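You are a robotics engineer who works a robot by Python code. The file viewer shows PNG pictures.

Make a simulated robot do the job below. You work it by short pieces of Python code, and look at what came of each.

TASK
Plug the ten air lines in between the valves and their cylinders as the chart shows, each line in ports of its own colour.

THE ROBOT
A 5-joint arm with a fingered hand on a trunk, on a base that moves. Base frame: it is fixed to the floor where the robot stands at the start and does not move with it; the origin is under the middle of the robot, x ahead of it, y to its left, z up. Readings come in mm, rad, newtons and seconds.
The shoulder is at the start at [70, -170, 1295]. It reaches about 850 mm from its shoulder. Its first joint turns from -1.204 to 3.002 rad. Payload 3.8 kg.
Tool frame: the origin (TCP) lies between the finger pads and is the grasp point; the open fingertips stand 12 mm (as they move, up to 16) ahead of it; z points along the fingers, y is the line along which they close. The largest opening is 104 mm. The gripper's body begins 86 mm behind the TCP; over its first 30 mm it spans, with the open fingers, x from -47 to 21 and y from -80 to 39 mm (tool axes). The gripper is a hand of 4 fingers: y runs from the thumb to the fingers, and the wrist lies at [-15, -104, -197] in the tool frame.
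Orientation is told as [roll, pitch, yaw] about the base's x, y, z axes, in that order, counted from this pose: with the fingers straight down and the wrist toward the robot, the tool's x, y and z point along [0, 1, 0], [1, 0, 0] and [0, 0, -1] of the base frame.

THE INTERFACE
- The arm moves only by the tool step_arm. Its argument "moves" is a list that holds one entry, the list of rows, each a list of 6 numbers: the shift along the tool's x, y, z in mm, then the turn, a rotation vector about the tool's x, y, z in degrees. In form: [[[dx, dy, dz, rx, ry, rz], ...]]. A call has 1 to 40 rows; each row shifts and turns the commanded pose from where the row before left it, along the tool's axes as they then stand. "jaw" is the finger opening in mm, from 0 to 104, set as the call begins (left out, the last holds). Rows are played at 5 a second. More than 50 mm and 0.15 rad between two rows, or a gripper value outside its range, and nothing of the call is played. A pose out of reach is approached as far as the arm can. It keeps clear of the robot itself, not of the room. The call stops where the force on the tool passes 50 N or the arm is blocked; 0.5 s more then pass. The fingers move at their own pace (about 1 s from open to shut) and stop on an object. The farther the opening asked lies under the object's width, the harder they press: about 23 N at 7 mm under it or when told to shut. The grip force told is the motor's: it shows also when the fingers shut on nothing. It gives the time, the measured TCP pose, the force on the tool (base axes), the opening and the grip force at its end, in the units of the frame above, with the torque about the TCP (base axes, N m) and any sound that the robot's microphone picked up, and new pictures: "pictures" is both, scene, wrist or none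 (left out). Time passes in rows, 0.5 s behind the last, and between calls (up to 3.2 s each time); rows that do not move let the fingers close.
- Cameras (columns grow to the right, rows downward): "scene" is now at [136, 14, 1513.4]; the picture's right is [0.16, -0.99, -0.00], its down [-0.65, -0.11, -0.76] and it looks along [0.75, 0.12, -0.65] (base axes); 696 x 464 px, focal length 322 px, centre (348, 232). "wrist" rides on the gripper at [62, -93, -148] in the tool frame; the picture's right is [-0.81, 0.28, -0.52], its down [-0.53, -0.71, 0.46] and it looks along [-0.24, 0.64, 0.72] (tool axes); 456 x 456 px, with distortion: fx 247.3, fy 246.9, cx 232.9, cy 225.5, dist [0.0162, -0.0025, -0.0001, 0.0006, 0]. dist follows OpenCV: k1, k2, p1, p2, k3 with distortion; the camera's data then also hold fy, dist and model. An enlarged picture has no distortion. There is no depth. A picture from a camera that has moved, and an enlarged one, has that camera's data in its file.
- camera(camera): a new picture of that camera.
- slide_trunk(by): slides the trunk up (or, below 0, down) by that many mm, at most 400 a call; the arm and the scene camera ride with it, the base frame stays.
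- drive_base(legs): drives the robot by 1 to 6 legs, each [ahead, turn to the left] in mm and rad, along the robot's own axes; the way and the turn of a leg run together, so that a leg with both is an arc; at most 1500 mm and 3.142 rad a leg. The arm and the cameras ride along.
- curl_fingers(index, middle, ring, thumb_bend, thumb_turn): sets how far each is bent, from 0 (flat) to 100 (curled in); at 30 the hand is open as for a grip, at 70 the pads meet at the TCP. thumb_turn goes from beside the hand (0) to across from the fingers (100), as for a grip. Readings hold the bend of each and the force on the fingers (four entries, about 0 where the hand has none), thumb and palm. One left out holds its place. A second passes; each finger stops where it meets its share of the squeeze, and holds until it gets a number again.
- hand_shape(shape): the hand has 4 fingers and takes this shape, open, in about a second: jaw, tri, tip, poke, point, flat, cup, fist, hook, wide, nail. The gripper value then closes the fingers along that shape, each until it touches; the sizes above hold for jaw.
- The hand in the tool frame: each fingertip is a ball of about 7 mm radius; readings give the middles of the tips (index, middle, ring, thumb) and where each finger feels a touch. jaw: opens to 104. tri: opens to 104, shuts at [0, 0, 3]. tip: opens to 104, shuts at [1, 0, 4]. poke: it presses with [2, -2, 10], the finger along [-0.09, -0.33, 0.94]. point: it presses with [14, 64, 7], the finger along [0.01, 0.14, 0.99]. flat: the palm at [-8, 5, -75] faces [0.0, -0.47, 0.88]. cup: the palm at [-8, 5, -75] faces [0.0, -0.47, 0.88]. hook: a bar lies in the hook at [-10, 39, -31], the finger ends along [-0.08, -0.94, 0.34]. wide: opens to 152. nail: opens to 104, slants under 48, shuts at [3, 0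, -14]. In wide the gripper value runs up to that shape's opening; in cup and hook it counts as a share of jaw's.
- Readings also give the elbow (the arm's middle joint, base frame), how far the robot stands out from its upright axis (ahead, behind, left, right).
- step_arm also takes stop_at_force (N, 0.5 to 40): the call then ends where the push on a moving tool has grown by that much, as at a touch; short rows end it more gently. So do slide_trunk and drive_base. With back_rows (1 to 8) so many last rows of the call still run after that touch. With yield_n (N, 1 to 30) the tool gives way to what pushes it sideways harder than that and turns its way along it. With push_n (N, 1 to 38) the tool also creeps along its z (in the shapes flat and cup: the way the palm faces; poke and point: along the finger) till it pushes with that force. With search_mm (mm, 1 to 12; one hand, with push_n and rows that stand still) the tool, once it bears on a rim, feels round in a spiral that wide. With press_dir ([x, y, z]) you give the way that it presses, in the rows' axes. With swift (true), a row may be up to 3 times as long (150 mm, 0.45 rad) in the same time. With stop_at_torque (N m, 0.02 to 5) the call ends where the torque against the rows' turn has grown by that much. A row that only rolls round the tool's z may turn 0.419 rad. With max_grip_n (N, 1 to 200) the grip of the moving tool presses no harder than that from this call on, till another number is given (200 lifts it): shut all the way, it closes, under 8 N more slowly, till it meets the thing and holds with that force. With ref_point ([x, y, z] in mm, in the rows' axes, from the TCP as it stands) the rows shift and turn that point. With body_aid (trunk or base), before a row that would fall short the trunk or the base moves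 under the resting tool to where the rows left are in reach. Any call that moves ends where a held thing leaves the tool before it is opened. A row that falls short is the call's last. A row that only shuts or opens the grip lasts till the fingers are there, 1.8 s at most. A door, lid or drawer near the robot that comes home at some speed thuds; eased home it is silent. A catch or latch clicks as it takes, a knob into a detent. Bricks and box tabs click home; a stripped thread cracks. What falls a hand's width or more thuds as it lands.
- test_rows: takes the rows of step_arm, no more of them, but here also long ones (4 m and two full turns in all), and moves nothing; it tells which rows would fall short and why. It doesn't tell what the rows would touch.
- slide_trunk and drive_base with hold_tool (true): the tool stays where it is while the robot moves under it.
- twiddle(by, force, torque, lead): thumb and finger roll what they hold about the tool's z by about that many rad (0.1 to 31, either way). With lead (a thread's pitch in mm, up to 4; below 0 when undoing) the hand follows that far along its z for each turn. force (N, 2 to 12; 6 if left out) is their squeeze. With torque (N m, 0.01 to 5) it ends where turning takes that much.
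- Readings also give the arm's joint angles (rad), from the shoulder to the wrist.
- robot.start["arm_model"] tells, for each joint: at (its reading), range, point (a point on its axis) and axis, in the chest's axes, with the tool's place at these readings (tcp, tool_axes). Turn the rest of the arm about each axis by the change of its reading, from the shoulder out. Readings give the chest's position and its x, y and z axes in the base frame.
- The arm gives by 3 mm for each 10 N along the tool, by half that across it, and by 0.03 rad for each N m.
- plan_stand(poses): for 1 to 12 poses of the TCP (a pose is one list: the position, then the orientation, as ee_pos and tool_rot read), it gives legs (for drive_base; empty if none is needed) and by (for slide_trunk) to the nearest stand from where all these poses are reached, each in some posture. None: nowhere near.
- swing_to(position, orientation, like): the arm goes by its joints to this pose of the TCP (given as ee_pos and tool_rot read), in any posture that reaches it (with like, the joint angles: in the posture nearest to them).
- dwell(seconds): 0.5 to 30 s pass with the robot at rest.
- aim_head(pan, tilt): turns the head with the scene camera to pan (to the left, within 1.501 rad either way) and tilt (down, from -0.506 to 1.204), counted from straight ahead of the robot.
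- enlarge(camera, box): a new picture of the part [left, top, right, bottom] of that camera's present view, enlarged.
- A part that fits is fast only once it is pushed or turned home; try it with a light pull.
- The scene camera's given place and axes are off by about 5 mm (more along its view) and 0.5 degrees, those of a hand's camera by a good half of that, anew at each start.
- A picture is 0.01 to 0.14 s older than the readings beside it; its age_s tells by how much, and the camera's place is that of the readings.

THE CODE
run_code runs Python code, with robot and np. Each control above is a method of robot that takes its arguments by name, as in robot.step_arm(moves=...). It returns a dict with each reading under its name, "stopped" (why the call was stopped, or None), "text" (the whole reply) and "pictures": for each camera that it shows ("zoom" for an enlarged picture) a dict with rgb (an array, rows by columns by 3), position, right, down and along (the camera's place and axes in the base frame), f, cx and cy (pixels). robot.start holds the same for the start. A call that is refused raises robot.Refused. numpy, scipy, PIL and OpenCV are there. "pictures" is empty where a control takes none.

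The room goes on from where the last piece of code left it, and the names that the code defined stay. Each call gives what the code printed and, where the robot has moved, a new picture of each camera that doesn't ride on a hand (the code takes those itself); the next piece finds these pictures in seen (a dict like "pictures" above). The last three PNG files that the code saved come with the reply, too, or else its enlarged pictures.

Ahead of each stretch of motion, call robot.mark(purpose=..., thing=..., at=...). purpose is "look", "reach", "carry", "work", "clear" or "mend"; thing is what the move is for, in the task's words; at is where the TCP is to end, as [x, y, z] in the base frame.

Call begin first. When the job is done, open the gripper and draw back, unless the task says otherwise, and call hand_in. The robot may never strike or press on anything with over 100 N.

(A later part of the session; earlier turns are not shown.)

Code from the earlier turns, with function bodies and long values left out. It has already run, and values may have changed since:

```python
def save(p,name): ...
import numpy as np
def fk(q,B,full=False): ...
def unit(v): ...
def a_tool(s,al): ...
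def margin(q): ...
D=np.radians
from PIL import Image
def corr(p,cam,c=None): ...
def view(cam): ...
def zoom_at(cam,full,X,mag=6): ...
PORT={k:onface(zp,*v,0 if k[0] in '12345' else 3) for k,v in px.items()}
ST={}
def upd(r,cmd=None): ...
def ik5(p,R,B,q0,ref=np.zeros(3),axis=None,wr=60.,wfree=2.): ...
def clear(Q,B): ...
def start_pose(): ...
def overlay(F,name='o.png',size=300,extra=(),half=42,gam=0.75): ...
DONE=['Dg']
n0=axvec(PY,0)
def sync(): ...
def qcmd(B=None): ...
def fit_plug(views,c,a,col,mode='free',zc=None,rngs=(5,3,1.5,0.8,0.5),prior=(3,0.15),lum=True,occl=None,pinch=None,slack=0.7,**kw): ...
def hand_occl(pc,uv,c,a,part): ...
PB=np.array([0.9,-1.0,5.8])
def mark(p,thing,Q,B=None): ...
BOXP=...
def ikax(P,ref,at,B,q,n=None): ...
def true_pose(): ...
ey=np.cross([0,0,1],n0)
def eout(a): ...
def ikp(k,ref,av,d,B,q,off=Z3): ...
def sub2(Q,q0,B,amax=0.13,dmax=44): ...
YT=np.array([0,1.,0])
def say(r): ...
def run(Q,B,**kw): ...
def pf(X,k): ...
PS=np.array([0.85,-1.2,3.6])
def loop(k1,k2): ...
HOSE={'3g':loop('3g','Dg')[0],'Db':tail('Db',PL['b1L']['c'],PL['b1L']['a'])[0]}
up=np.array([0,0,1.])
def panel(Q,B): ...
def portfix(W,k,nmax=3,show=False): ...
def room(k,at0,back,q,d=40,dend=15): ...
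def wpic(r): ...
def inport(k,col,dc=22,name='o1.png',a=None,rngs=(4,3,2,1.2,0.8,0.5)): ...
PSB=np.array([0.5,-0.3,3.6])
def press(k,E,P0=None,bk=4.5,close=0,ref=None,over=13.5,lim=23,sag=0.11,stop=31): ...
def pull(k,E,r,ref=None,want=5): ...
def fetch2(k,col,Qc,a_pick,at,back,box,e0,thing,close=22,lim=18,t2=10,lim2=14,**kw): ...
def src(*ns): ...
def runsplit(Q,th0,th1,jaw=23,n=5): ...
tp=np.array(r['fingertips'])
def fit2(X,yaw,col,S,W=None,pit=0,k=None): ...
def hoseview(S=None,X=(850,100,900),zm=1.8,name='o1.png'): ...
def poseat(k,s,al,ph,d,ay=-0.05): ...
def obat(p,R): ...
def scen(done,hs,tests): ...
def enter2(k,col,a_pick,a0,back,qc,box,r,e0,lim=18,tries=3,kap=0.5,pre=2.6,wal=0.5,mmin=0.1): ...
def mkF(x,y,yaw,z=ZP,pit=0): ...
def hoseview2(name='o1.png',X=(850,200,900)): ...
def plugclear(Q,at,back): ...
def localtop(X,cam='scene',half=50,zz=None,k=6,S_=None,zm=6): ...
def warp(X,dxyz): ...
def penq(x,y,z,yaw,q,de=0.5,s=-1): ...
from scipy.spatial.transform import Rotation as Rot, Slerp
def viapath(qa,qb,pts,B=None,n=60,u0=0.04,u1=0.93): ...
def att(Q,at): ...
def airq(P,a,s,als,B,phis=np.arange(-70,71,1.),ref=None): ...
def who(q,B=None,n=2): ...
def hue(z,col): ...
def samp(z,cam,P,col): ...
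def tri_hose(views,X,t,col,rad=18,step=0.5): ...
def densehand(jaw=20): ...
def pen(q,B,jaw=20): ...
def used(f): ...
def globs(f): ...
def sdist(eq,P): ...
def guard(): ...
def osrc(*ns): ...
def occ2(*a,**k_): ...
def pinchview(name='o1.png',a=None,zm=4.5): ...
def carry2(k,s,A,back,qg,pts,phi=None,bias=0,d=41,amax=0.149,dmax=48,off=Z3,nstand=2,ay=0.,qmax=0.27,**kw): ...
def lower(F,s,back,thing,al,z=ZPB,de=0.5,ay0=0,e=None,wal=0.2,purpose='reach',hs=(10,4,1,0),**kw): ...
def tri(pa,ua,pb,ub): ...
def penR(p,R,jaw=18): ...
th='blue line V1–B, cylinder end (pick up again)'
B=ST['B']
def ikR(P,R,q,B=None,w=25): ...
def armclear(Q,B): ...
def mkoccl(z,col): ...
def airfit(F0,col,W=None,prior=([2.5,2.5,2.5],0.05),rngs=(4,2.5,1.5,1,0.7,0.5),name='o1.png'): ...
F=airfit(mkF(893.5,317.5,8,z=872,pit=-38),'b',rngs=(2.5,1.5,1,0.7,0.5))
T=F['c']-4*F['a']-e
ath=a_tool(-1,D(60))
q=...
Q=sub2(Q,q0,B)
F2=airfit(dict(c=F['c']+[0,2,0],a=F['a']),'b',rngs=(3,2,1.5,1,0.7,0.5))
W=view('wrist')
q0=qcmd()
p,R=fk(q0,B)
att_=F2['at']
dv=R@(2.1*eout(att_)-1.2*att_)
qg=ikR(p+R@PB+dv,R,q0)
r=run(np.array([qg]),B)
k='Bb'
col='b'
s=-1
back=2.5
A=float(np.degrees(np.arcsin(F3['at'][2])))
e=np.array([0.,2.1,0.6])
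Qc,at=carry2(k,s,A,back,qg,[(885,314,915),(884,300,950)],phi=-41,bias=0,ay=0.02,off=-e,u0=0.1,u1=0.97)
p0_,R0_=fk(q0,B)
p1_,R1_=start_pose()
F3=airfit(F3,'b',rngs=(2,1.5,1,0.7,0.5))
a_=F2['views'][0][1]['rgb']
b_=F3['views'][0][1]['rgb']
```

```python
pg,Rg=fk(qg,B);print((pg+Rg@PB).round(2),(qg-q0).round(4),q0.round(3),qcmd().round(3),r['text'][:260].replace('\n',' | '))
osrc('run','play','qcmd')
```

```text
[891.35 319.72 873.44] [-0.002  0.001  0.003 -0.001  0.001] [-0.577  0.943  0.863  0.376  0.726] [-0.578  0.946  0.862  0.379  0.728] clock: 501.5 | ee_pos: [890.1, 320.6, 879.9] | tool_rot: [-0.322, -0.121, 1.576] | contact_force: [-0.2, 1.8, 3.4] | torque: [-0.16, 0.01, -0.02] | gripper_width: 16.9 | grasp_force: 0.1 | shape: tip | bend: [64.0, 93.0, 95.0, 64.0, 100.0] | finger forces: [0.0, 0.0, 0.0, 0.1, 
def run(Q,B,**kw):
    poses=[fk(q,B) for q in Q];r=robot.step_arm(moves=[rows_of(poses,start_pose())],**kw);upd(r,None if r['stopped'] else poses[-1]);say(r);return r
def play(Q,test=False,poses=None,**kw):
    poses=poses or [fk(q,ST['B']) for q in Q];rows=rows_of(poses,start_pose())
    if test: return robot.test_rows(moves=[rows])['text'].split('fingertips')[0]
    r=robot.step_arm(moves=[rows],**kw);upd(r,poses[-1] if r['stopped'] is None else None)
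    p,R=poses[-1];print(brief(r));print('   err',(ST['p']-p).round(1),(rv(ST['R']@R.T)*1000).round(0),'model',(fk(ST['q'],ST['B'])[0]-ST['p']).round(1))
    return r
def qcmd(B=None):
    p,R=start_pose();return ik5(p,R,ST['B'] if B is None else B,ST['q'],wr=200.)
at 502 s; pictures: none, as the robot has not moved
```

```python
q0=qcmd();p,R=fk(q0,B);tg=p+R@PB+dv
for nm,q in (('ikR',ikR(tg,R,q0)),('ik5',ik5(tg,R,B,q0,PB)),('ikax',ikax(tg,PB,att_,B,q0,R@att_))):
    pg,Rg=fk(q,B);print(nm,(pg+Rg@PB-tg).round(2),(q-q0).round(3),np.degrees(Rot.from_matrix(Rg@R.T).magnitude()).round(2))
pc_,Rc_=start_pose();print((p-pc_).round(2),(pc_+Rc_@PB).round(2),(p+R@PB).round(2))
```

```text
ikR [ 1.37 -0.1   0.8 ] [-0.003  0.001  0.004 -0.002  0.001] 0.13
ik5 [ 0.  0. -0.] [-0.004 -0.001  0.009 -0.005  0.001] 0.2
ikax [-0.01 -0.01  0.01] [-0.006  0.     0.012 -0.009 -0.003] 0.35
[ 1.35 -0.11  0.82] [891.35 319.72 873.44] [892.71 319.61 874.25]
at 502 s; pictures: none, as the robot has not moved
```

```python
B=ST['B'];p,R=start_pose();att_=F3['at'];qg=ik5(p+R@(PB+2.1*eout(att_)-1.0*att_),R,B,qcmd(),PB);r=run(np.array([qg]),B)
F4=airfit(F3,'b',rngs=(2,1.5,1,0.7,0.5))
```

```text
t 502.2 F [0.4 1.3 3.1] w 16.4 g 0.0 stop None heard None
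c [892.  320.5 872.6] yaw 10.9 pit -39.6 n [74] med [0.07] moved [ 1.6 -0.9 -0.3] tip z 852.8 e [1.  2.4 1.3] | alpha 58.9 out -0.5 along 1.9 y -1.8 ay 3.7
at 502 s; pictures: scene, o1.png
```

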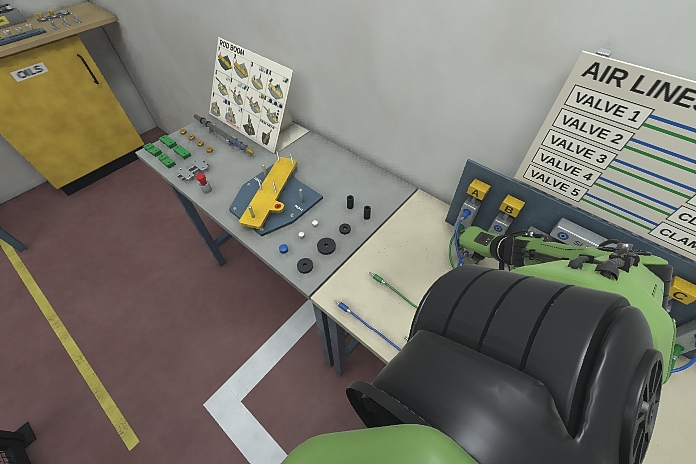

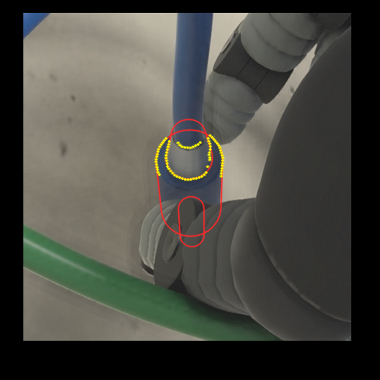

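```python
B=ST['B'];p,R=start_pose();att_=F4['at'];qg=ik5(p+R@(PB+1.8*eout(att_)+np.array([0,-1.8,0])),R,B,qcmd(),PB);r=run(np.array([qg]),B)
F5=airfit(F4,'b',rngs=(2,1.5,1,0.7,0.5));print(r['fingertips'])
```

```text
t 502.7 F [0.  2.2 3.7] w 15.0 g 0.0 stop None heard None
c [891.6 321.8 872.2] yaw 10.8 pit -39.6 n [76] med [0.05] moved [-0.4  1.3 -0.4] tip z 852.5 e [0.6 3.8 1.5] | alpha 58.8 out -1.8 along 2.5 y -0.1 ay 3.7
[[1.2, 14.6, 3.9], [-10.0, -3.7, -46.8], [-25.0, -7.4, -54.6], [-1.0, -15.9, 2.9]]
at 503 s; pictures: scene, o1.png
```

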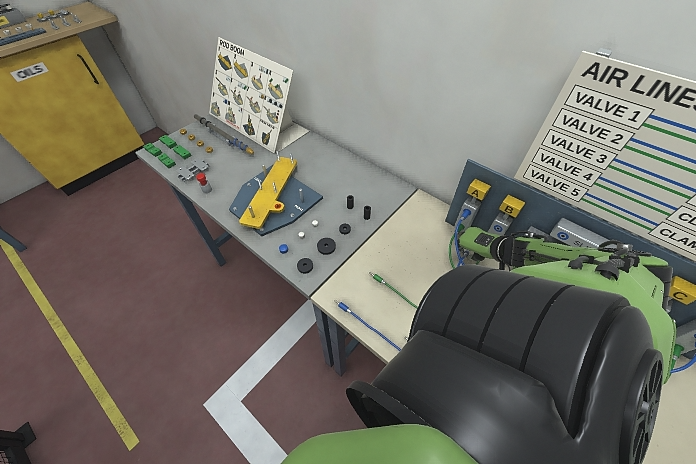

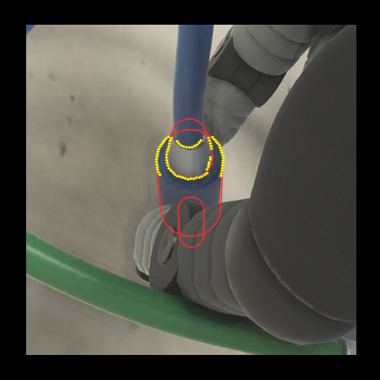

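```python
B=ST['B'];qg=qcmd();A=58.8;back=2.5;e=np.array([0.,2.1,0.6]);th='blue line V1–B, cylinder end'
Qc,at=carry2(k,s,A,back,qg,[(887,315,912),(885,297,948)],phi=-41,bias=0,ay=0.03,off=-e,u0=0.15,u1=1.0,nstand=3);print([pen(q,B,12) for q in Qc[3:]])
E=fetch2(k,col,Qc,a_tool(s,D(A)),at,back,BOXP,e,th)
```

```text
phi -40.0 q [-0.91  1.22  1.62 -0.88  0.25] of [-89.0, -40.0]
rows 10 
 table [27, 36, 48, 57, 66, 76, 86, 95, 96, 97] 
 panel [29, 31, 36, 41, 47, 49, 47, 42, 38, 36] 
 hand [-8, -3, -3, -5, -5, -1, 7, 16, 20, 22] 
 plug [22, 20, 19, 16, 12, 17, 28, 41, 47, 50] 
 pinch [[888, 318, 886], [888, 316, 906], [885, 308, 928], [886, 295, 951], [896, 286, 968]] max dq [0.09 0.08 0.15 0.2  0.16] every row is in reach
[{'4b': 0, 'Bg': -7}, {'4b': -4, 'Bg': -2}, {'4b': -8, 'Bg': 4}, {'4b': -9, 'Bg': 8}, {'4b': -8}, {'4b': -2}, {'4b': 5}, {}, {}, {}]
  t 506.2 F [-1.   0.4  0.2] w 6.6 g 13.8 stop None heard None
  look n 64/65 ports 1 tip depth -9.2 off [1.5 2.3] dir 2.6 3.9 | alpha 54.1 out -1.7 along 2.8 y -0.2 ay 1
   e [0.3 1.2 0. ] drift -4.7 turn 3.6 tilt 3.6 tip now [12.3  2.2  3.1] rows 4
  t 507.8 F [-5.3 -0.3  1.3] w 6.2 g 16.0 stop None heard None
  look n 65/69 ports 2 tip depth 2.9 off [0.5 0.9] dir 0.2 5.4 | alpha 50.4 out -0.1 along 2.0 y -0.2 ay -2
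   along the view: depth 4.0 lat 0.9 shift 1.2
  t 509.4 F [-2.7  4.3 -0.6] w 5.3 g 14.1 stop None heard None
  look n 21/25 ports 2 tip depth 9.5 off [-10.5  -1.6] dir -22.9 -2.5 | alpha 65.1 out -0.5 along 5.1 y -1.7 ay -17
   pinch [25.4  4.5  0.7] [0.0, 0.1, 0.0, 0.1, 0.1, 0.0] axial 2.4 side(left,up) 4.5 -0.6 | moment at hole (left,up) -6 -163 | as side force on the tool 5.2 -0.2
at 510 s; pictures: scene, o1.png
```

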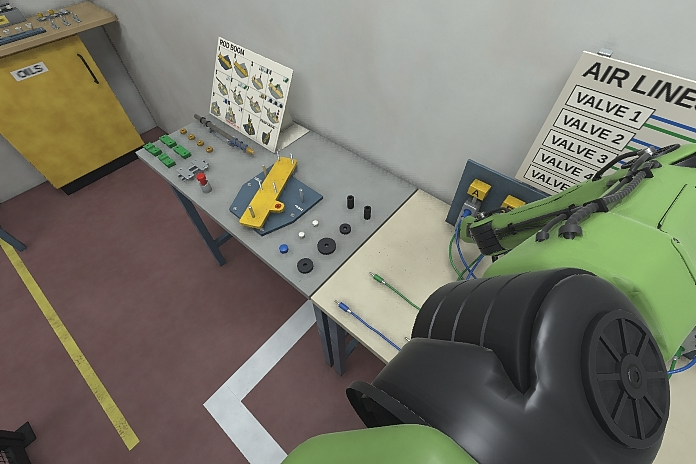

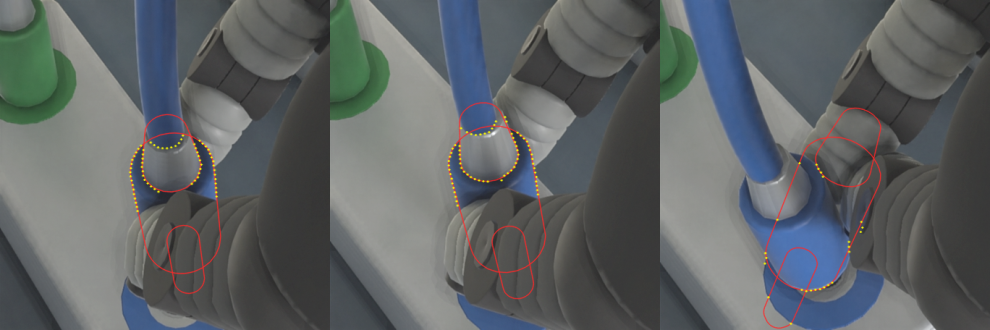

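```python
W=view('wrist');z=zoom_at('wrist',W,PORT[k]-22*n0,4);save(z,'o2.png')
for a0 in (unit(n0+0.12*ey+0.1*up),unit(n0+0.22*ey+0.15*up)):
    H=inport(k,col,25,a=a0)
print(ST['r']['finger forces'],ST['r']['fingertips'],ST['r']['gripper_width'])
```

```text
n [82] centre [25.  -3.7 -0.2] tip [-5.7  0.6  0. ] dir 7.9 0.4 last shift 0.3 pinch [25.5  4.3  1.2] e [-0.7  5.3 -0.4]
n [87] centre [25.3 -3.8 -0.1] tip [-5.4  0.6  0. ] dir 8.0 0.2 last shift 0.3 pinch [25.4  4.3  1.2] e [-0.7  5.3 -0.4]
[0.0, 0.1, 0.0, 0.1, 0.1, 0.0] [[2.1, 4.3, 1.3], [-9.6, -2.1, -58.2], [-24.8, -3.1, -65.6], [-5.6, 0.1, -2.2]] 5.3
at 510 s; pictures: o2.png, o1.png
```

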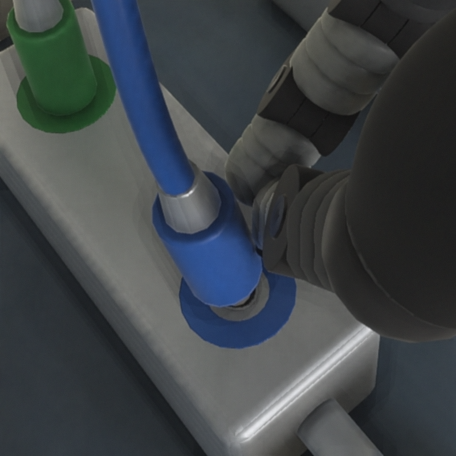

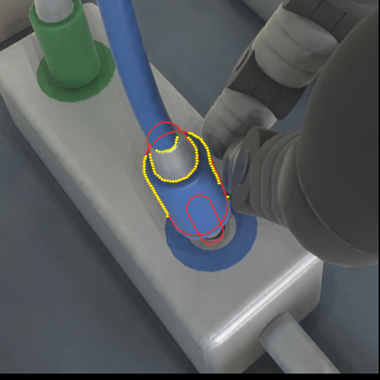

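```python
W=true_pose();v,n=portfix(W,k,show=True);print(pf(corr(W,'wrist')['position']-v,k).round())
for kk,cc,d0,a0 in (('Bg','g',13,n0),('Bb','b',25,H['a']),('Bb','b',22,H['a'])):
    c0=PORT[kk]-d0*a0;z=zoom_at('wrist',W,c0,5);z['position']=np.array(z['position'])-v
    G_=fit_plug([('wrist',z)],c0,a0,cc,rngs=(2.5,1.5,1,0.7,0.5),prior=(4,0.1),occl=hand_occl);print(kk,G_['n'],pf(G_['c'],kk).round(1),'tip',pf(G_['c']+31*G_['a'],kk).round(1),np.round(G_['med'],2));overlay(G_,'o1.png' if kk=='Bg' else 'o2.png',420)
p,R=ST['p']-v,ST['R'];tp=np.array(ST['r']['fingertips']);print([pf(p+R@tp[i],k).round(1) for i in (0,3)],[(R@x)@np.c_[n0,ey,up] for x in (eout(E['av']),YT)],E['av'].round(2))
```

```text
portfix [-0.  -1.1  0.9] [('2b', [0.0, -1.1, 1.0]), ('2g', [0.1, -1.2, 0.8])]
[181. -43.  77.]
Traceback (most recent call last):
  File "code376", line 4, in <module>
    G_=fit_plug([('wrist',z)],c0,a0,cc,rngs=(2.5,1.5,1,0.7,0.5),prior=(4,0.1),occl=hand_occl);print(kk,G_['n'],pf(G_['c'],kk).round(1),'tip',pf(G_['c']+31*G_['a'],kk).round(1),np.round(G_['med'],2));overlay(G_,'o1.png' if kk=='Bg' else 'o2.png',420)
                                                                                                                                                                                         ~~^^^^^^^
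KeyError: 'med'
at 510 s; pictures: 1400_zoom.png
```

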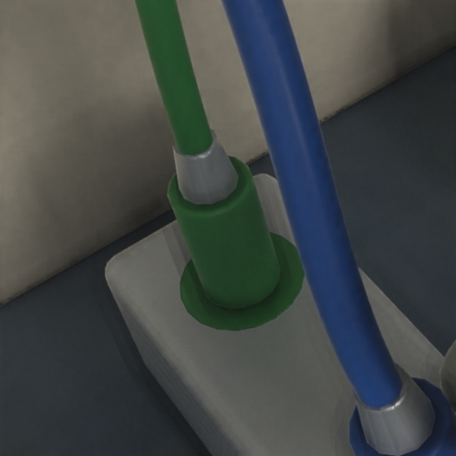

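```python
for kk,cc,d0,a0 in (('Bg','g',13,n0),('Bb','b',25,H['a']),('Bb','b',21,H['a'])):
    c0=PORT[kk]-d0*a0;z=zoom_at('wrist',W,c0,5);z['position']=np.array(z['position'])-v
    G_=fit_plug([('wrist',z)],c0,a0,cc,rngs=(2.5,1.5,1,0.7,0.5),prior=(4,0.1),occl=hand_occl);print(kk,G_['n'],pf(G_['c'],kk).round(1),'tip',pf(G_['c']+31*G_['a'],kk).round(1));overlay(G_,'o1.png' if kk=='Bg' else 'o2.png',420)
p,R=ST['p']-v,ST['R'];tp=np.array(ST['r']['fingertips']);print([pf(p+R@tp[i],k).round(1) for i in (0,3)],[((R@x)@np.c_[n0,ey,up]).round(2) for x in (eout(E['av']),YT)],E['av'].round(2))
```

```text
Bg [97] [15.9 -0.3  1.8] tip [-15.1   0.3   1.4]
Bb [91] [23.5 -3.4 -1.1] tip [-7.2  0.7 -1.1]
Bb [94] [23.2 -3.3 -1.3] tip [-7.6  0.8 -1.2]
[array([28. ,  9. , -1.7]), array([26.5, 10.3,  7.5])] [array([ 0.  , -0.57, -0.82]), array([ 0.01,  0.82, -0.57])] [-0.57  0.02  0.82]
at 510 s; pictures: o1.png, o2.png
```

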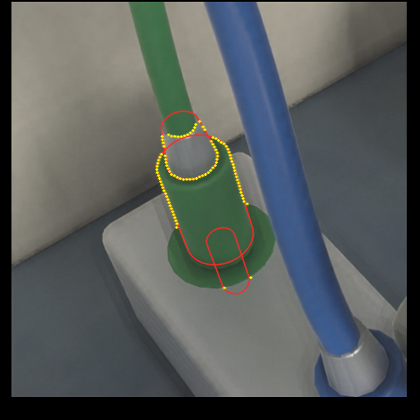

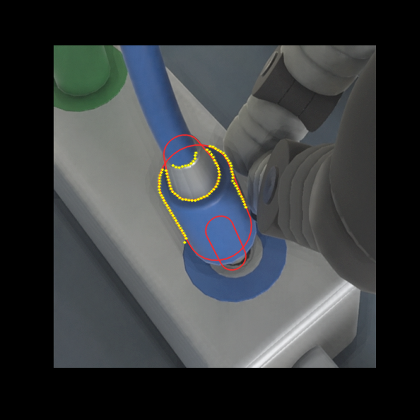

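```python
B=E['B'];q0=E['q'];p,R=fk(q0,B);av=E['av'];E['o']=-np.array([0.2,2.2,0.]);
q1=ikax(p+R@(PB-9*eout(av)),PB,av,B,q0);robot.mark(purpose='mend',thing='ease off the blue plug hanging in port B',at=fk(q1,B)[0].round().tolist())
r=run(np.array([q0+(q1-q0)*0.5,q1]),B,pictures='wrist');E['q']=q1;save(wpic(r),'w.png')
for al in (52,55,58): qx=ikp(k,PSB,unit(a_tool(-1,D(al))+[0,0.03,0]),28,B,q1,E['o']);print(al,qx.round(2),round(margin(qx),2),round(margin(ikp(k,PSB,unit(a_tool(-1,D(al))+[0,0.03,0]),10,B,qx,E['o'])),2))
H=inport(k,col,23.5,a=unit(n0+0.1*up-0.05*ey))
```

```text
t 511.0 F [-0.2  1.8  1.8] w 0.2 g 5.1 stop stopped in row 2: the held thing left the tool; the commanded pose is now the measured one heard None
52 [-1.08  1.39  1.57 -0.7   0.65] 0.07 0.1
55 [-1.    1.32  1.57 -0.75  0.48] 0.15 0.17
58 [-0.93  1.25  1.57 -0.81  0.32] 0.22 0.23
n [82] centre [24.5 -3.  -1.5] tip [-6.3 -0.2  0.1] dir 5.1 2.9 last shift 0.1 pinch [24.   4.6  4.7] e [-0.  0.  0.]
at 511 s; pictures: scene, w.png, o1.png
```

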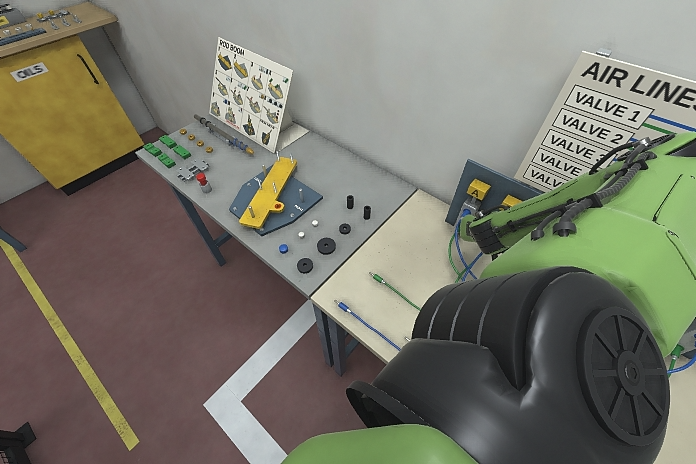

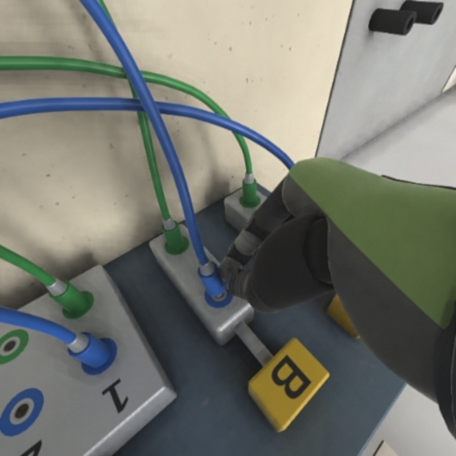

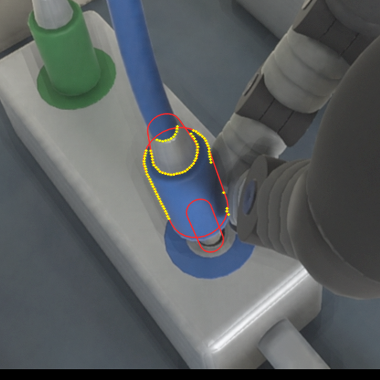

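```python
upd(ST['r']);sync();B=ST['B'];q0=qcmd();print(ST['r']['trunk travel left (down, up)'] if 'trunk travel left (down, up)' in ST['r'] else '')
for h,t_ in ((B[3],0),(1484,0),(1484,-4),(1484,-8)):
    B1=B+[0,0,D(t_),0];B1[3]=h;o=[]
    for al in (42,46,50,54):
        at_=unit(a_tool(-1,D(al))+[0,0.03,0]);qx=ikp(k,PSB,at_,28,B1,q0);q2=ikp(k,PSB,at_,10,B1,qx);o.append((al,round(float(margin(qx)),2),round(float(margin(q2)),2),round(float(np.degrees(np.arccos(min(1,(fk(qx,B1)[1]@at_)@n0)))),1),int(np.degrees(np.arcsin(fk(qx,B1)[1][2,1])))))
    print(round(h),t_,o)
```

```text
sync: meas-cmd [ 0.7  1.4 -0.7] [ 1. -2.  2.]
[-900.0, 40.0]
1447 0 [(42, 0.01, 0.01, 22.3, -12), (46, 0.01, 0.06, 20.9, -14), (50, 0.02, 0.06, 0.0, -31), (54, 0.13, 0.16, 0.0, -33)]
1484 0 [(42, 0.22, 0.26, 0.0, -22), (46, 0.27, 0.3, 0.0, -25), (50, 0.33, 0.35, 0.0, -29), (54, 0.39, 0.41, 0.0, -33)]
1484 -4 [(42, 0.34, 0.38, 0.0, -18), (46, 0.39, 0.42, 0.0, -22), (50, 0.44, 0.47, 0.0, -26), (54, 0.51, 0.52, 0.0, -32)]
1484 -8 [(42, 0.46, 0.5, 0.0, -14), (46, 0.51, 0.53, 0.0, -18), (50, 0.56, 0.58, 0.0, -23), (54, 0.62, 0.64, 0.0, -29)]
at 511 s; pictures: scene
```

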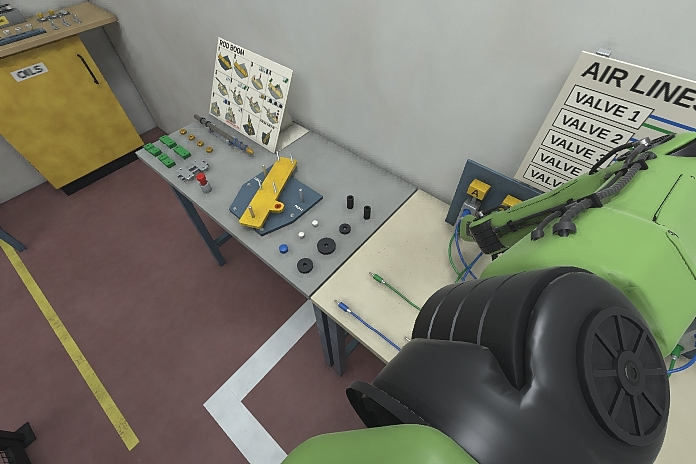

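```python
B1=B.copy();B1[3]=B[3]+35;print([panel([q0],B+[0,0,0,h_])[0].round() for h_ in (0,12,24,35)],armclear([q0],B1))
robot.mark(purpose='mend',thing='lift the fingers off the blue plug hanging in port B',at=(start_pose()[0]+[0,0,35]).round().tolist())
r=robot.slide_trunk(by=35.);upd(r);say(r)
if r['stopped'] and 'left the tool' in r['stopped'] and ST['B'][3]<B1[3]-8: r=robot.slide_trunk(by=float(B1[3]-ST['B'][3]));upd(r);say(r)
sync();B=ST['B'];print(B)
H=inport(k,col,24,a=unit(n0+0.1*up-0.05*ey))
```

```text
[np.float64(15.0), np.float64(15.0), np.float64(15.0), np.float64(15.0)] [90]
  t 512.3 F [-0.4  0.  -0.2] w 0.1 g 11.4 stop None heard None
   sync: meas-cmd [ 0.6 -0.1 -0.4] [ 1. -0.  1.]
[ 231.9     99.1      1.585 1482.   ]
n [133] centre [22.3 -0.2 -2.1] tip [-8.5 -0.4  0.7] dir -0.4 5.2 last shift 0.0 pinch [23.7  4.5 39.2] e [ 1.   2.6 -1.5]
at 512 s; pictures: scene, o1.png
```

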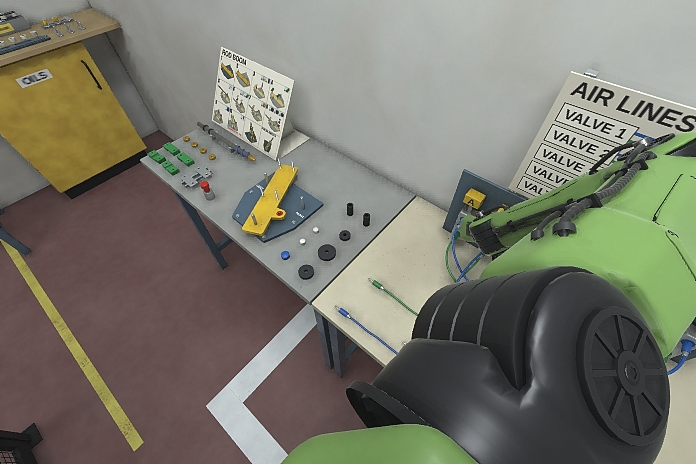

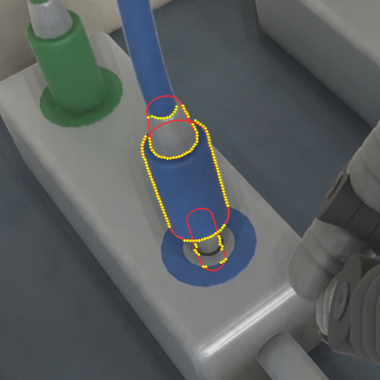

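```python
B=ST['B'];q0=qcmd();at=unit(a_tool(-1,D(42))+[0,-0.02,0]);o=-H['e']+(H['e']@n0)*n0*0.4;T=H['c']-4*H['a']
q1=ikax(T+o,PSB-0.4*eout(at),at,B,q0);p,R=fk(q1,B);qa=ikax(T+o-20*(R@eout(at))-2*n0,PSB,at,B,q1);qb=ikax(T+o-8*(R@eout(at)),PSB,at,B,q1)
Q=np.r_[[q0],sub2([q0+(qa-q0)*0.5,qa,qb,q1],q0,B,amax=0.12)];print(panel(Q,B).round(),armclear(Q,B),pen(q1,B),len(Q),margin(q1))
mark('work','set the fingers on the plug for the final press',Q);r=run(Q,B,jaw=20);E=dict(B=B,q=Q[-1],av=at,o=o)
H=inport(k,col,22.3,a=H['a'])
```

```text
[15. 15. 16. 17. 19. 17. 17.] [90, 84, 78, 72, 66, 64, 64] {} 7 0.1874406829376607
  t 514.9 F [ 0.4 -0.7  0.1] w 22.6 g 0.0 stop None heard None
n [36] centre [49.3 -6.8 10.8] tip [19.4 -1.8  4.4] dir 9.1 -11.8 last shift -4.4 pinch [26.7 -0.6 -2. ] e [ 0.3  3.2 -0.7]
at 515 s; pictures: scene, o1.png
```

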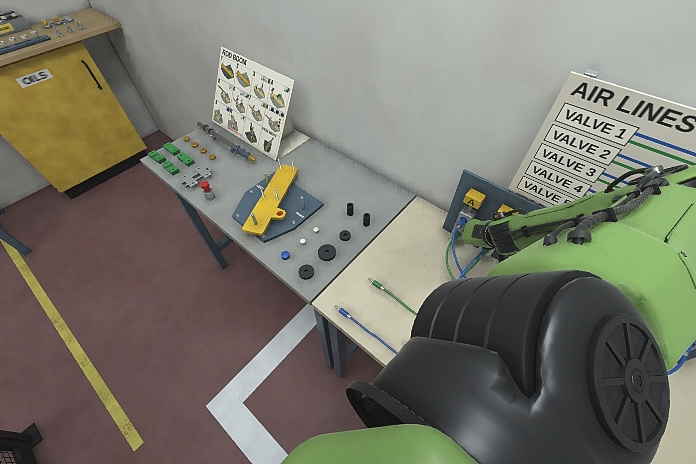

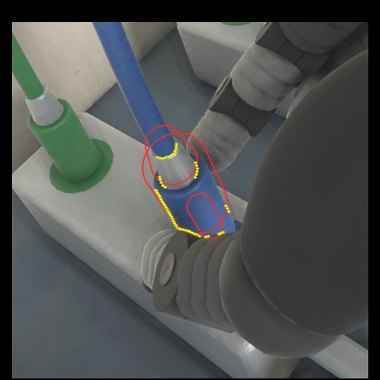

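```python
H=inport(k,col,22.3,a=unit(n0+0.09*up-0.007*ey),rngs=(1.5,1.2,0.8,0.5))
```

```text
n [101] centre [25.6 -0.6 -1. ] tip [-5.3  0.2  0.2] dir 1.4 2.2 last shift 0.1 pinch [26.7 -0.6 -2. ] e [ 0.3  3.2 -0.7]
at 515 s; pictures: o1.png
```

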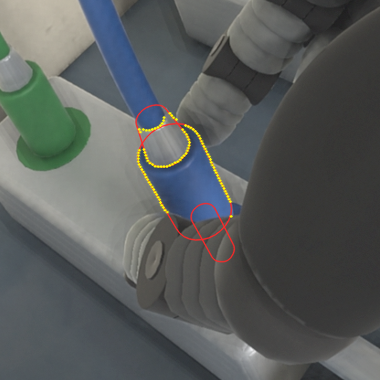

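```python
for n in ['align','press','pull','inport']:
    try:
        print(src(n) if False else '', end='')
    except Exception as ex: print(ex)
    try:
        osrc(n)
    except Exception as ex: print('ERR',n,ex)
```

```text
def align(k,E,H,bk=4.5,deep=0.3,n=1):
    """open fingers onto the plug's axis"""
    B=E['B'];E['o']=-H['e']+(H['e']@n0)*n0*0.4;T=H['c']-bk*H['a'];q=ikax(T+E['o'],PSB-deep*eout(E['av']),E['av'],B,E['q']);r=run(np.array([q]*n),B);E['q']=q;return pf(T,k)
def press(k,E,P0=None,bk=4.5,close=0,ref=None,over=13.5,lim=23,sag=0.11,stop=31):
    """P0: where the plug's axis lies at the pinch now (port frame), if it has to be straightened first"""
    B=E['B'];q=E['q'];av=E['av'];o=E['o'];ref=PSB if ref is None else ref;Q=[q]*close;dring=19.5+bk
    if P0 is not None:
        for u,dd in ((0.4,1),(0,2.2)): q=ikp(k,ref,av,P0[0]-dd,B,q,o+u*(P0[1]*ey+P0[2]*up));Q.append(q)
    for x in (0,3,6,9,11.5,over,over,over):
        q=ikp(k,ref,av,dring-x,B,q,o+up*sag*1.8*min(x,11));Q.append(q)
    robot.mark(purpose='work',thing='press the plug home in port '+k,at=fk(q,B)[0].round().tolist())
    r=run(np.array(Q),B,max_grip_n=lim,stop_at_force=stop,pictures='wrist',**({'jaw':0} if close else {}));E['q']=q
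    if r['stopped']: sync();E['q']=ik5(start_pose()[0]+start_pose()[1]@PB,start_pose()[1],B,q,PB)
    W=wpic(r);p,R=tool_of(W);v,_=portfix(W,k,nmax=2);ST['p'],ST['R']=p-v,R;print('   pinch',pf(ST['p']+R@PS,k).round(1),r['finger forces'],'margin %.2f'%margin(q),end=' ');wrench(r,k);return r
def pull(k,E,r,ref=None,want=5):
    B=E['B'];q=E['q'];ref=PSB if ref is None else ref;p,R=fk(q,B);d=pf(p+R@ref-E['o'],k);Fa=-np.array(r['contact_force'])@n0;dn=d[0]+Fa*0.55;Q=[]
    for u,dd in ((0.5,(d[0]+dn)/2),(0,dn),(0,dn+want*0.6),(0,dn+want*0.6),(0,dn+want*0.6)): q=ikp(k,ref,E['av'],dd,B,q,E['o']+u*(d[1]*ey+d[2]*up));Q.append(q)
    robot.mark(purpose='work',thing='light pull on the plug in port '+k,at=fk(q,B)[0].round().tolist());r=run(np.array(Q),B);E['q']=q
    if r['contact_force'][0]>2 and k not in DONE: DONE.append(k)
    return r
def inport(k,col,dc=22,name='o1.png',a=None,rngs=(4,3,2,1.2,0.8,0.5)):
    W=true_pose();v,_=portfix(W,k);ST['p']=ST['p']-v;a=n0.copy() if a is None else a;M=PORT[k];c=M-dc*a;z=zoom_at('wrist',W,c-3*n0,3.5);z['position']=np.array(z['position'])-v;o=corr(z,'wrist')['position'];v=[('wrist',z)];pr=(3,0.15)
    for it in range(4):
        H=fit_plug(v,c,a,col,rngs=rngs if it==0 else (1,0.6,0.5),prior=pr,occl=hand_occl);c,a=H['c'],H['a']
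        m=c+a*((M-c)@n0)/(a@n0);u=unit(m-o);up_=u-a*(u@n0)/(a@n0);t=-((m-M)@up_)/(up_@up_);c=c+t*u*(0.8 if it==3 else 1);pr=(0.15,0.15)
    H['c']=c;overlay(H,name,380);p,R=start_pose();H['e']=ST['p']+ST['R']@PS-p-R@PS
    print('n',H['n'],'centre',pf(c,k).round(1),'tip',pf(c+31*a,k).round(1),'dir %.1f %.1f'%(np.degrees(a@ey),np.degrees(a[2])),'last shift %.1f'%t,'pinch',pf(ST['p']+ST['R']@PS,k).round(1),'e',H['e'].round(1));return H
at 515 s; pictures: none, as the robot has not moved
```

```python
B=ST['B'];print(k,col,{a:(np.round(b,2) if not isinstance(b,dict) else b) for a,b in E.items()})
print(H['c'],H['a'],pf(H['c'],k))
H2=inport(k,col,23,a=H['a'],rngs=(2,1.5,1.2,0.8,0.5))
from PIL import Image
Image.fromarray(robot.camera(camera='wrist')['pictures']['wrist']['rgb']).resize((912,912)).save('w.png')
Image.fromarray(robot.camera(camera='scene')['pictures']['scene']['rgb']).resize((1392,928)).save('s.png')
```

```text
Bb b {'B': array([ 231.9 ,   99.1 ,    1.59, 1482.  ]), 'q': array([-0.96,  1.26,  1.4 , -0.39,  0.64]), 'av': array([-0.74, -0.02,  0.67]), 'o': array([-0.52, -2.56,  1.49])}
[916.131 287.371 970.421] [0.996 0.086 0.039] [25.633 -0.575 -0.959]
n [104] centre [25.3 -0.5 -1.1] tip [-5.6  0.3  0.3] dir 1.3 2.7 last shift 0.0 pinch [26.7 -0.6 -2. ] e [ 0.3  3.2 -0.7]
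at 515 s; pictures: o1.png, w.png, s.png
```

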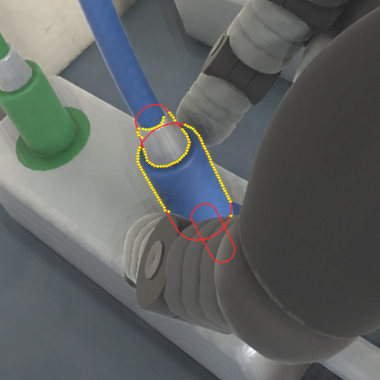

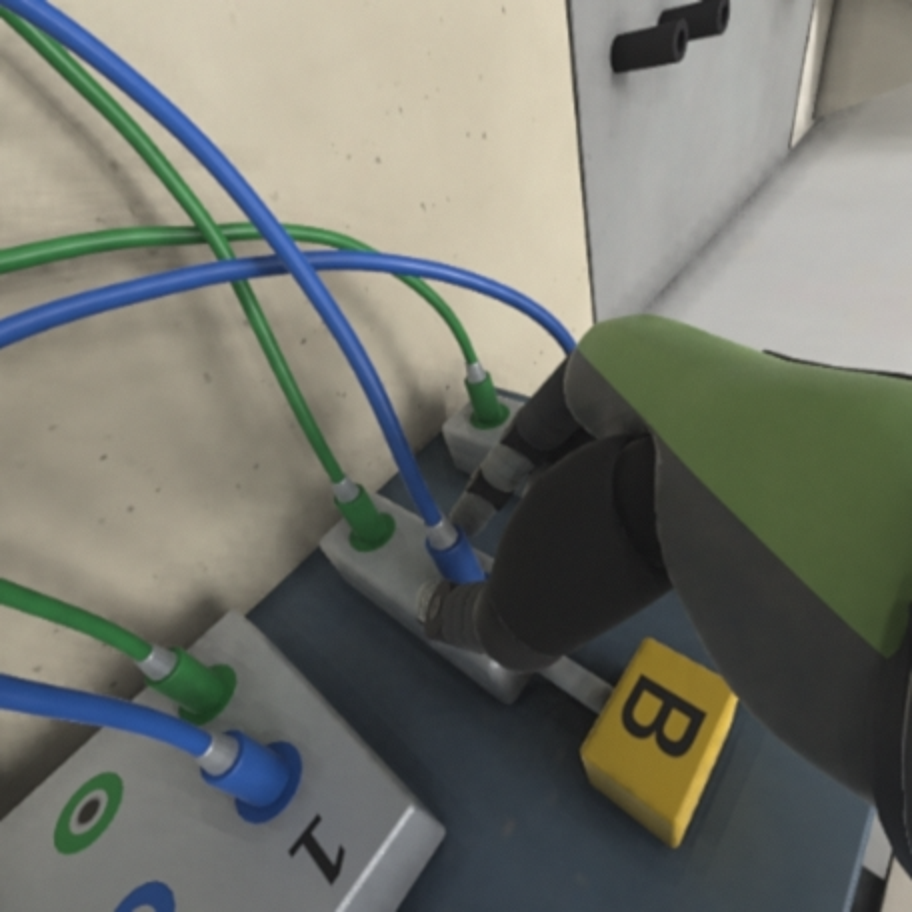

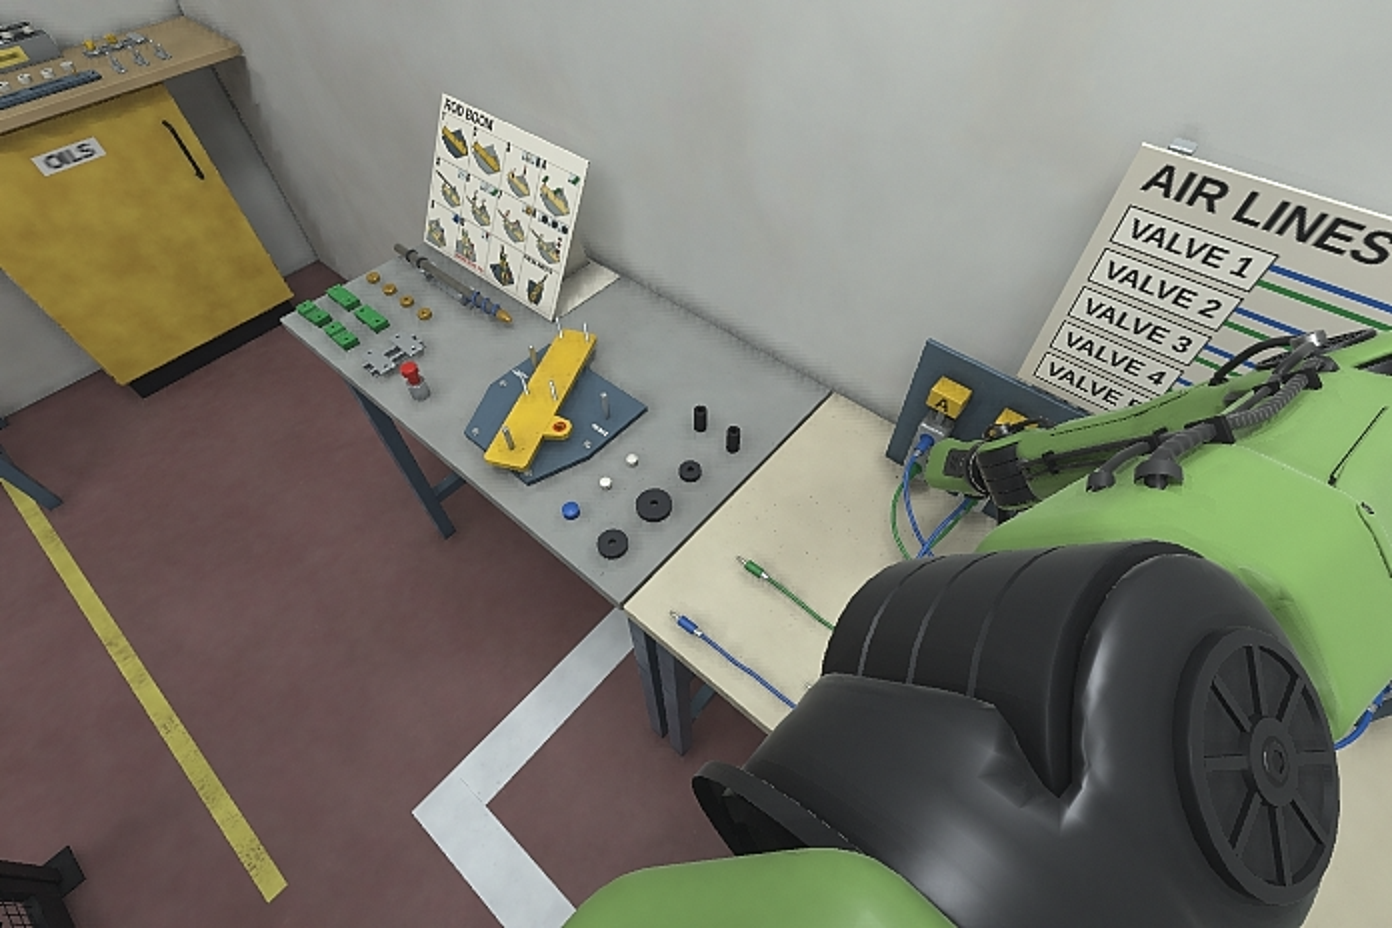

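```python
H=H2;E['o']=-H['e']+(H['e']@n0)*n0*0.4
P0=np.array([26.7,-0.5,-1.6])
r=press(k,E,P0,bk=4,close=3,sag=0.06)
print(r.get('heard'),r['stopped'])
if r.get('heard')=='snap':
    r=pull(k,E,r,want=6);print(r['contact_force'],DONE)
W=robot.camera(camera='wrist')['pictures']['wrist'];Image.fromarray(W['rgb']).resize((912,912)).save('w.png')
```

```text
t 518.3 F [-8.8 -0.9 -2.1] w 9.8 g 23.8 stop None heard snap
   pinch [16.3  0.5  1.5] [22.0, 0.0, 0.1, 0.0, 21.0, 0.0] margin 0.20 axial 8.8 side(left,up) -0.4 -2.1 | moment at hole (left,up) -37 33 | as side force on the tool -1.5 -1.6
snap None
  t 519.4 F [ 2.3  2.  -1.6] w 9.7 g 23.1 stop None heard None
[2.3, 2.0, -1.6] ['Dg', '3g', 'Db', 'Ag', '4g', '3b', '4b', 'Bg', 'Ab', '1g', '1b', 'Bb']
at 519 s; pictures: scene, w.png
```

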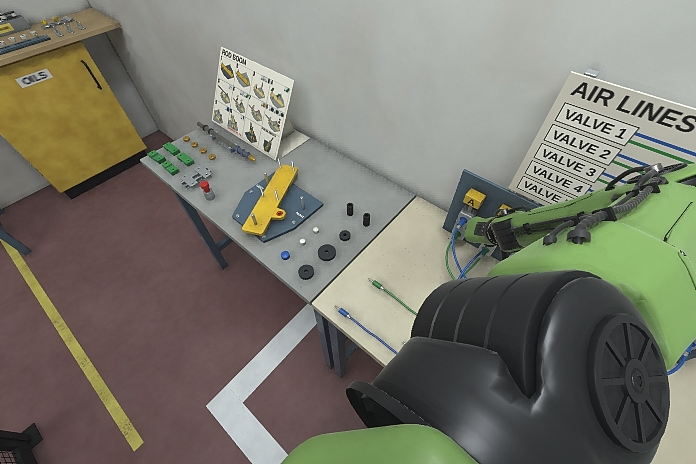

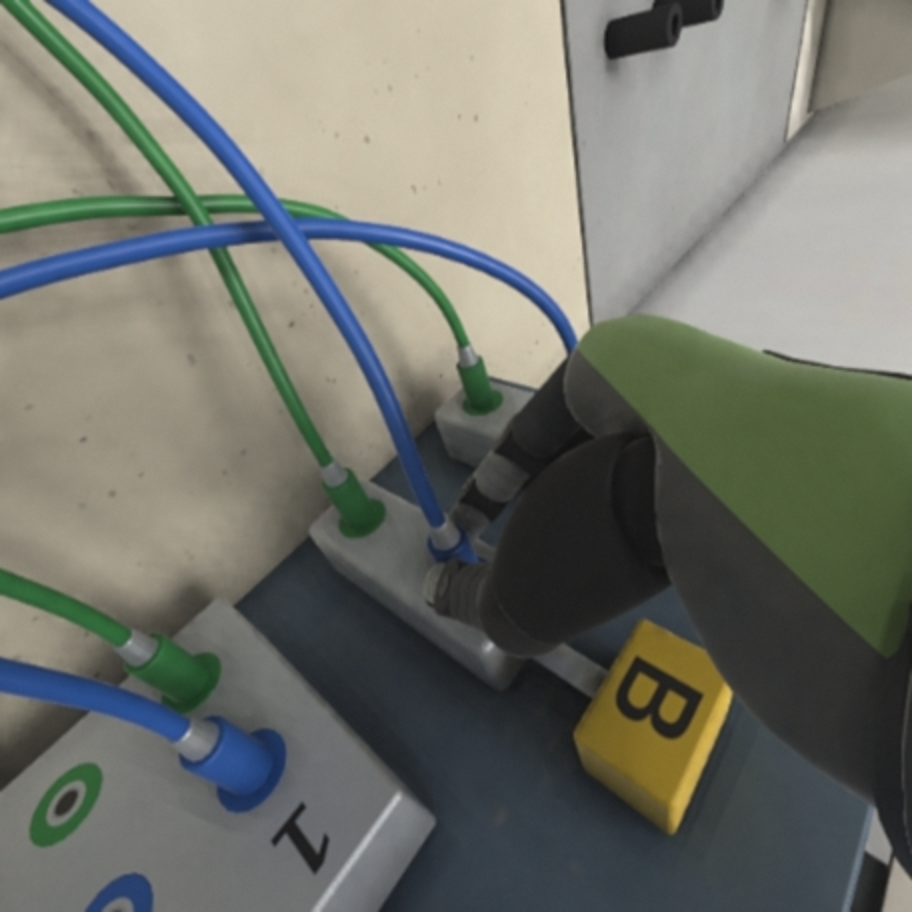

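```python
HOSE['1b']=loop('Bb','1b')[0]
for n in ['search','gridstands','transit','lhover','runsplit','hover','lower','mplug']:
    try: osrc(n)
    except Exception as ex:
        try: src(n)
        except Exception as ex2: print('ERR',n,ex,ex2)
```

```text
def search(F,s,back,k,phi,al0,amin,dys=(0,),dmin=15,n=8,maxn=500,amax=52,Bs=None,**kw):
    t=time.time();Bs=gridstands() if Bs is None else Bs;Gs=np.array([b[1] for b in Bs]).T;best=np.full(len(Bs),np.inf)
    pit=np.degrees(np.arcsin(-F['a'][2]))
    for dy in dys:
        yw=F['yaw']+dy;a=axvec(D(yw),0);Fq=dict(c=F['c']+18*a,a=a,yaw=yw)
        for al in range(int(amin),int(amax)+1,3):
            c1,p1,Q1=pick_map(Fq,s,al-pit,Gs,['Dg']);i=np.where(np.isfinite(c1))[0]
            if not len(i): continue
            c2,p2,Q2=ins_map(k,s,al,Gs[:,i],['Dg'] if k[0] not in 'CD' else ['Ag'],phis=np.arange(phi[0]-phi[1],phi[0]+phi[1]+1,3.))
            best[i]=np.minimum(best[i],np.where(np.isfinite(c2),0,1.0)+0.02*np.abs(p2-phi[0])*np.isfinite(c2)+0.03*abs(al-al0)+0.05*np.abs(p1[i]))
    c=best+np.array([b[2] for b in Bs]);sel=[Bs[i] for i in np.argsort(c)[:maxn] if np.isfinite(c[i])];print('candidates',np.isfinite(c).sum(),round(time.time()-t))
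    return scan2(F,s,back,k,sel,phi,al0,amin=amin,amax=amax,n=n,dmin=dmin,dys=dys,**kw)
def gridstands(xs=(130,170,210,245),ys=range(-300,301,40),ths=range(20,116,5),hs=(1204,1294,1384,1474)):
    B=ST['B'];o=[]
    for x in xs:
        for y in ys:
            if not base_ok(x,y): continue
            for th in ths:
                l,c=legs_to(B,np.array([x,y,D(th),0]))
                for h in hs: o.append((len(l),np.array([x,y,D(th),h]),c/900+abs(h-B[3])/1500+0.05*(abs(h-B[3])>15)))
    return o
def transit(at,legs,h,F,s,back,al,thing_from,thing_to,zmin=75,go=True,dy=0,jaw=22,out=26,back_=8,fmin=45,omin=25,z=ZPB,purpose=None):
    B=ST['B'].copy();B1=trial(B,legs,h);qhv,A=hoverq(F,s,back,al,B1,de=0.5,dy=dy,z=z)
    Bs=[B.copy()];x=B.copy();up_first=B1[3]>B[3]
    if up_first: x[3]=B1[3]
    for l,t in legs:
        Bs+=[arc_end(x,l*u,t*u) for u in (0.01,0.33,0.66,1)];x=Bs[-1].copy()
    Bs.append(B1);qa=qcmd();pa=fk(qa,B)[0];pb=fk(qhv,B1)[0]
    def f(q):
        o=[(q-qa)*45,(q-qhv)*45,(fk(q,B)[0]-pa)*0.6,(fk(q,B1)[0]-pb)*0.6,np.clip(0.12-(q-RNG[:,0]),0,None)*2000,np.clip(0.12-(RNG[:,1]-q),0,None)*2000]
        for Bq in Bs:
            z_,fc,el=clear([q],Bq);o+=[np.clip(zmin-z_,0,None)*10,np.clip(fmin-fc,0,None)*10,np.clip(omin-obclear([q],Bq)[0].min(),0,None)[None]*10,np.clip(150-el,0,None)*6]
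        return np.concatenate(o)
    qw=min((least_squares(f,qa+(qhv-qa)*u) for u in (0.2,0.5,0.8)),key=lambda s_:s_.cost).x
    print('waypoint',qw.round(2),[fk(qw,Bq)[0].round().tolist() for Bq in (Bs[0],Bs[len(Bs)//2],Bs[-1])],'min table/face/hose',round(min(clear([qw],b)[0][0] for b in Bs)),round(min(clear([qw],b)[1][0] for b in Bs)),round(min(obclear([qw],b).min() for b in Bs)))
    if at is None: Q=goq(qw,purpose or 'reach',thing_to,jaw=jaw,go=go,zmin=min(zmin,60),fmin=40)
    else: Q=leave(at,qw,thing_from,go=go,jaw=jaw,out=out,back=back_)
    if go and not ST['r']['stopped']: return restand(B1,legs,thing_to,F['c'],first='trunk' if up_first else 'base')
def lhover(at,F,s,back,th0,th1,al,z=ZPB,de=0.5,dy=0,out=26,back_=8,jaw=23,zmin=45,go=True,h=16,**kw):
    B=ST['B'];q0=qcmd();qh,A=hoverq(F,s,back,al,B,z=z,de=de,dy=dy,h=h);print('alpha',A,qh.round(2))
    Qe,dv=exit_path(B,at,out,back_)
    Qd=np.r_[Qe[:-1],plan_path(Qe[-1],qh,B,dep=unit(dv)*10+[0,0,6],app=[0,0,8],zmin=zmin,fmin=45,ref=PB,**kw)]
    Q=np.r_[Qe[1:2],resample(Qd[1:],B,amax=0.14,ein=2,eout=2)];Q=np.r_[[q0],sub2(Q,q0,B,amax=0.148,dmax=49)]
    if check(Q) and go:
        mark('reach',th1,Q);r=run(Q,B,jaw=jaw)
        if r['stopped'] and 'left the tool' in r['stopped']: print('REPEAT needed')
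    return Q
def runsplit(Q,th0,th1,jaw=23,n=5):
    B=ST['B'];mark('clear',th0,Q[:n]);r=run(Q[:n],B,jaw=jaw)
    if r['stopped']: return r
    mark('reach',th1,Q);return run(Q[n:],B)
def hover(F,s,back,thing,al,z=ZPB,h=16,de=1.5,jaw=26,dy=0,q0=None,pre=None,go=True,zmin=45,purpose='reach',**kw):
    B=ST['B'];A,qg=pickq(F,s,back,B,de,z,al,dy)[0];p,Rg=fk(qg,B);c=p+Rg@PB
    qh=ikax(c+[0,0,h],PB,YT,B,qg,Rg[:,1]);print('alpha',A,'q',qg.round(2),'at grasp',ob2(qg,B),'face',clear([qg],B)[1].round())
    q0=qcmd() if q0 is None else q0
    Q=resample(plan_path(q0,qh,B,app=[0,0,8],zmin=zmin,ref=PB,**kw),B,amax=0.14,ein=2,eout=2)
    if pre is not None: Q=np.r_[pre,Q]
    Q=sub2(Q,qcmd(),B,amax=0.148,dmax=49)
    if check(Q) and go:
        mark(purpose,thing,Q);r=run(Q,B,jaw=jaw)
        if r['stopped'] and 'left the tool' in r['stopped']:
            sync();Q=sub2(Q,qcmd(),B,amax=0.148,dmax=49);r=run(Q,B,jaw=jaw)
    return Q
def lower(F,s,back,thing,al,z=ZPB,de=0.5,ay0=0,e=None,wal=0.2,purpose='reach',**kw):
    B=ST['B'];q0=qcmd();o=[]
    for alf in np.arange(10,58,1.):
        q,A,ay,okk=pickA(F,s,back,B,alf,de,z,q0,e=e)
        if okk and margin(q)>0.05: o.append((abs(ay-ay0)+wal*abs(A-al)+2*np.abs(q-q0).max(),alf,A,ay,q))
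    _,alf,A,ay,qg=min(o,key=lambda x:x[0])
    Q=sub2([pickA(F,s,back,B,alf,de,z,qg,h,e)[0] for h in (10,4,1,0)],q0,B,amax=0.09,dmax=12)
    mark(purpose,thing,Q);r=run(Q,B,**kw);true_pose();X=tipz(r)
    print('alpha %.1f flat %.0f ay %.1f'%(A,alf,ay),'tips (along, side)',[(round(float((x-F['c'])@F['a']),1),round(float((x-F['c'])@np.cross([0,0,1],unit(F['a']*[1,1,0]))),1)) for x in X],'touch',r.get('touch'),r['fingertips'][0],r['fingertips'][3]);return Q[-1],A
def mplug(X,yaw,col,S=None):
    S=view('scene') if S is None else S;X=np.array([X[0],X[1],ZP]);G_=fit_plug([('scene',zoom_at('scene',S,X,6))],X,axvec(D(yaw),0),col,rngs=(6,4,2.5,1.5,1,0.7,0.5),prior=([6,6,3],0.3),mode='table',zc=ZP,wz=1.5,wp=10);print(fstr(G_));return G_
at 519 s; pictures: none, as the robot has not moved
```

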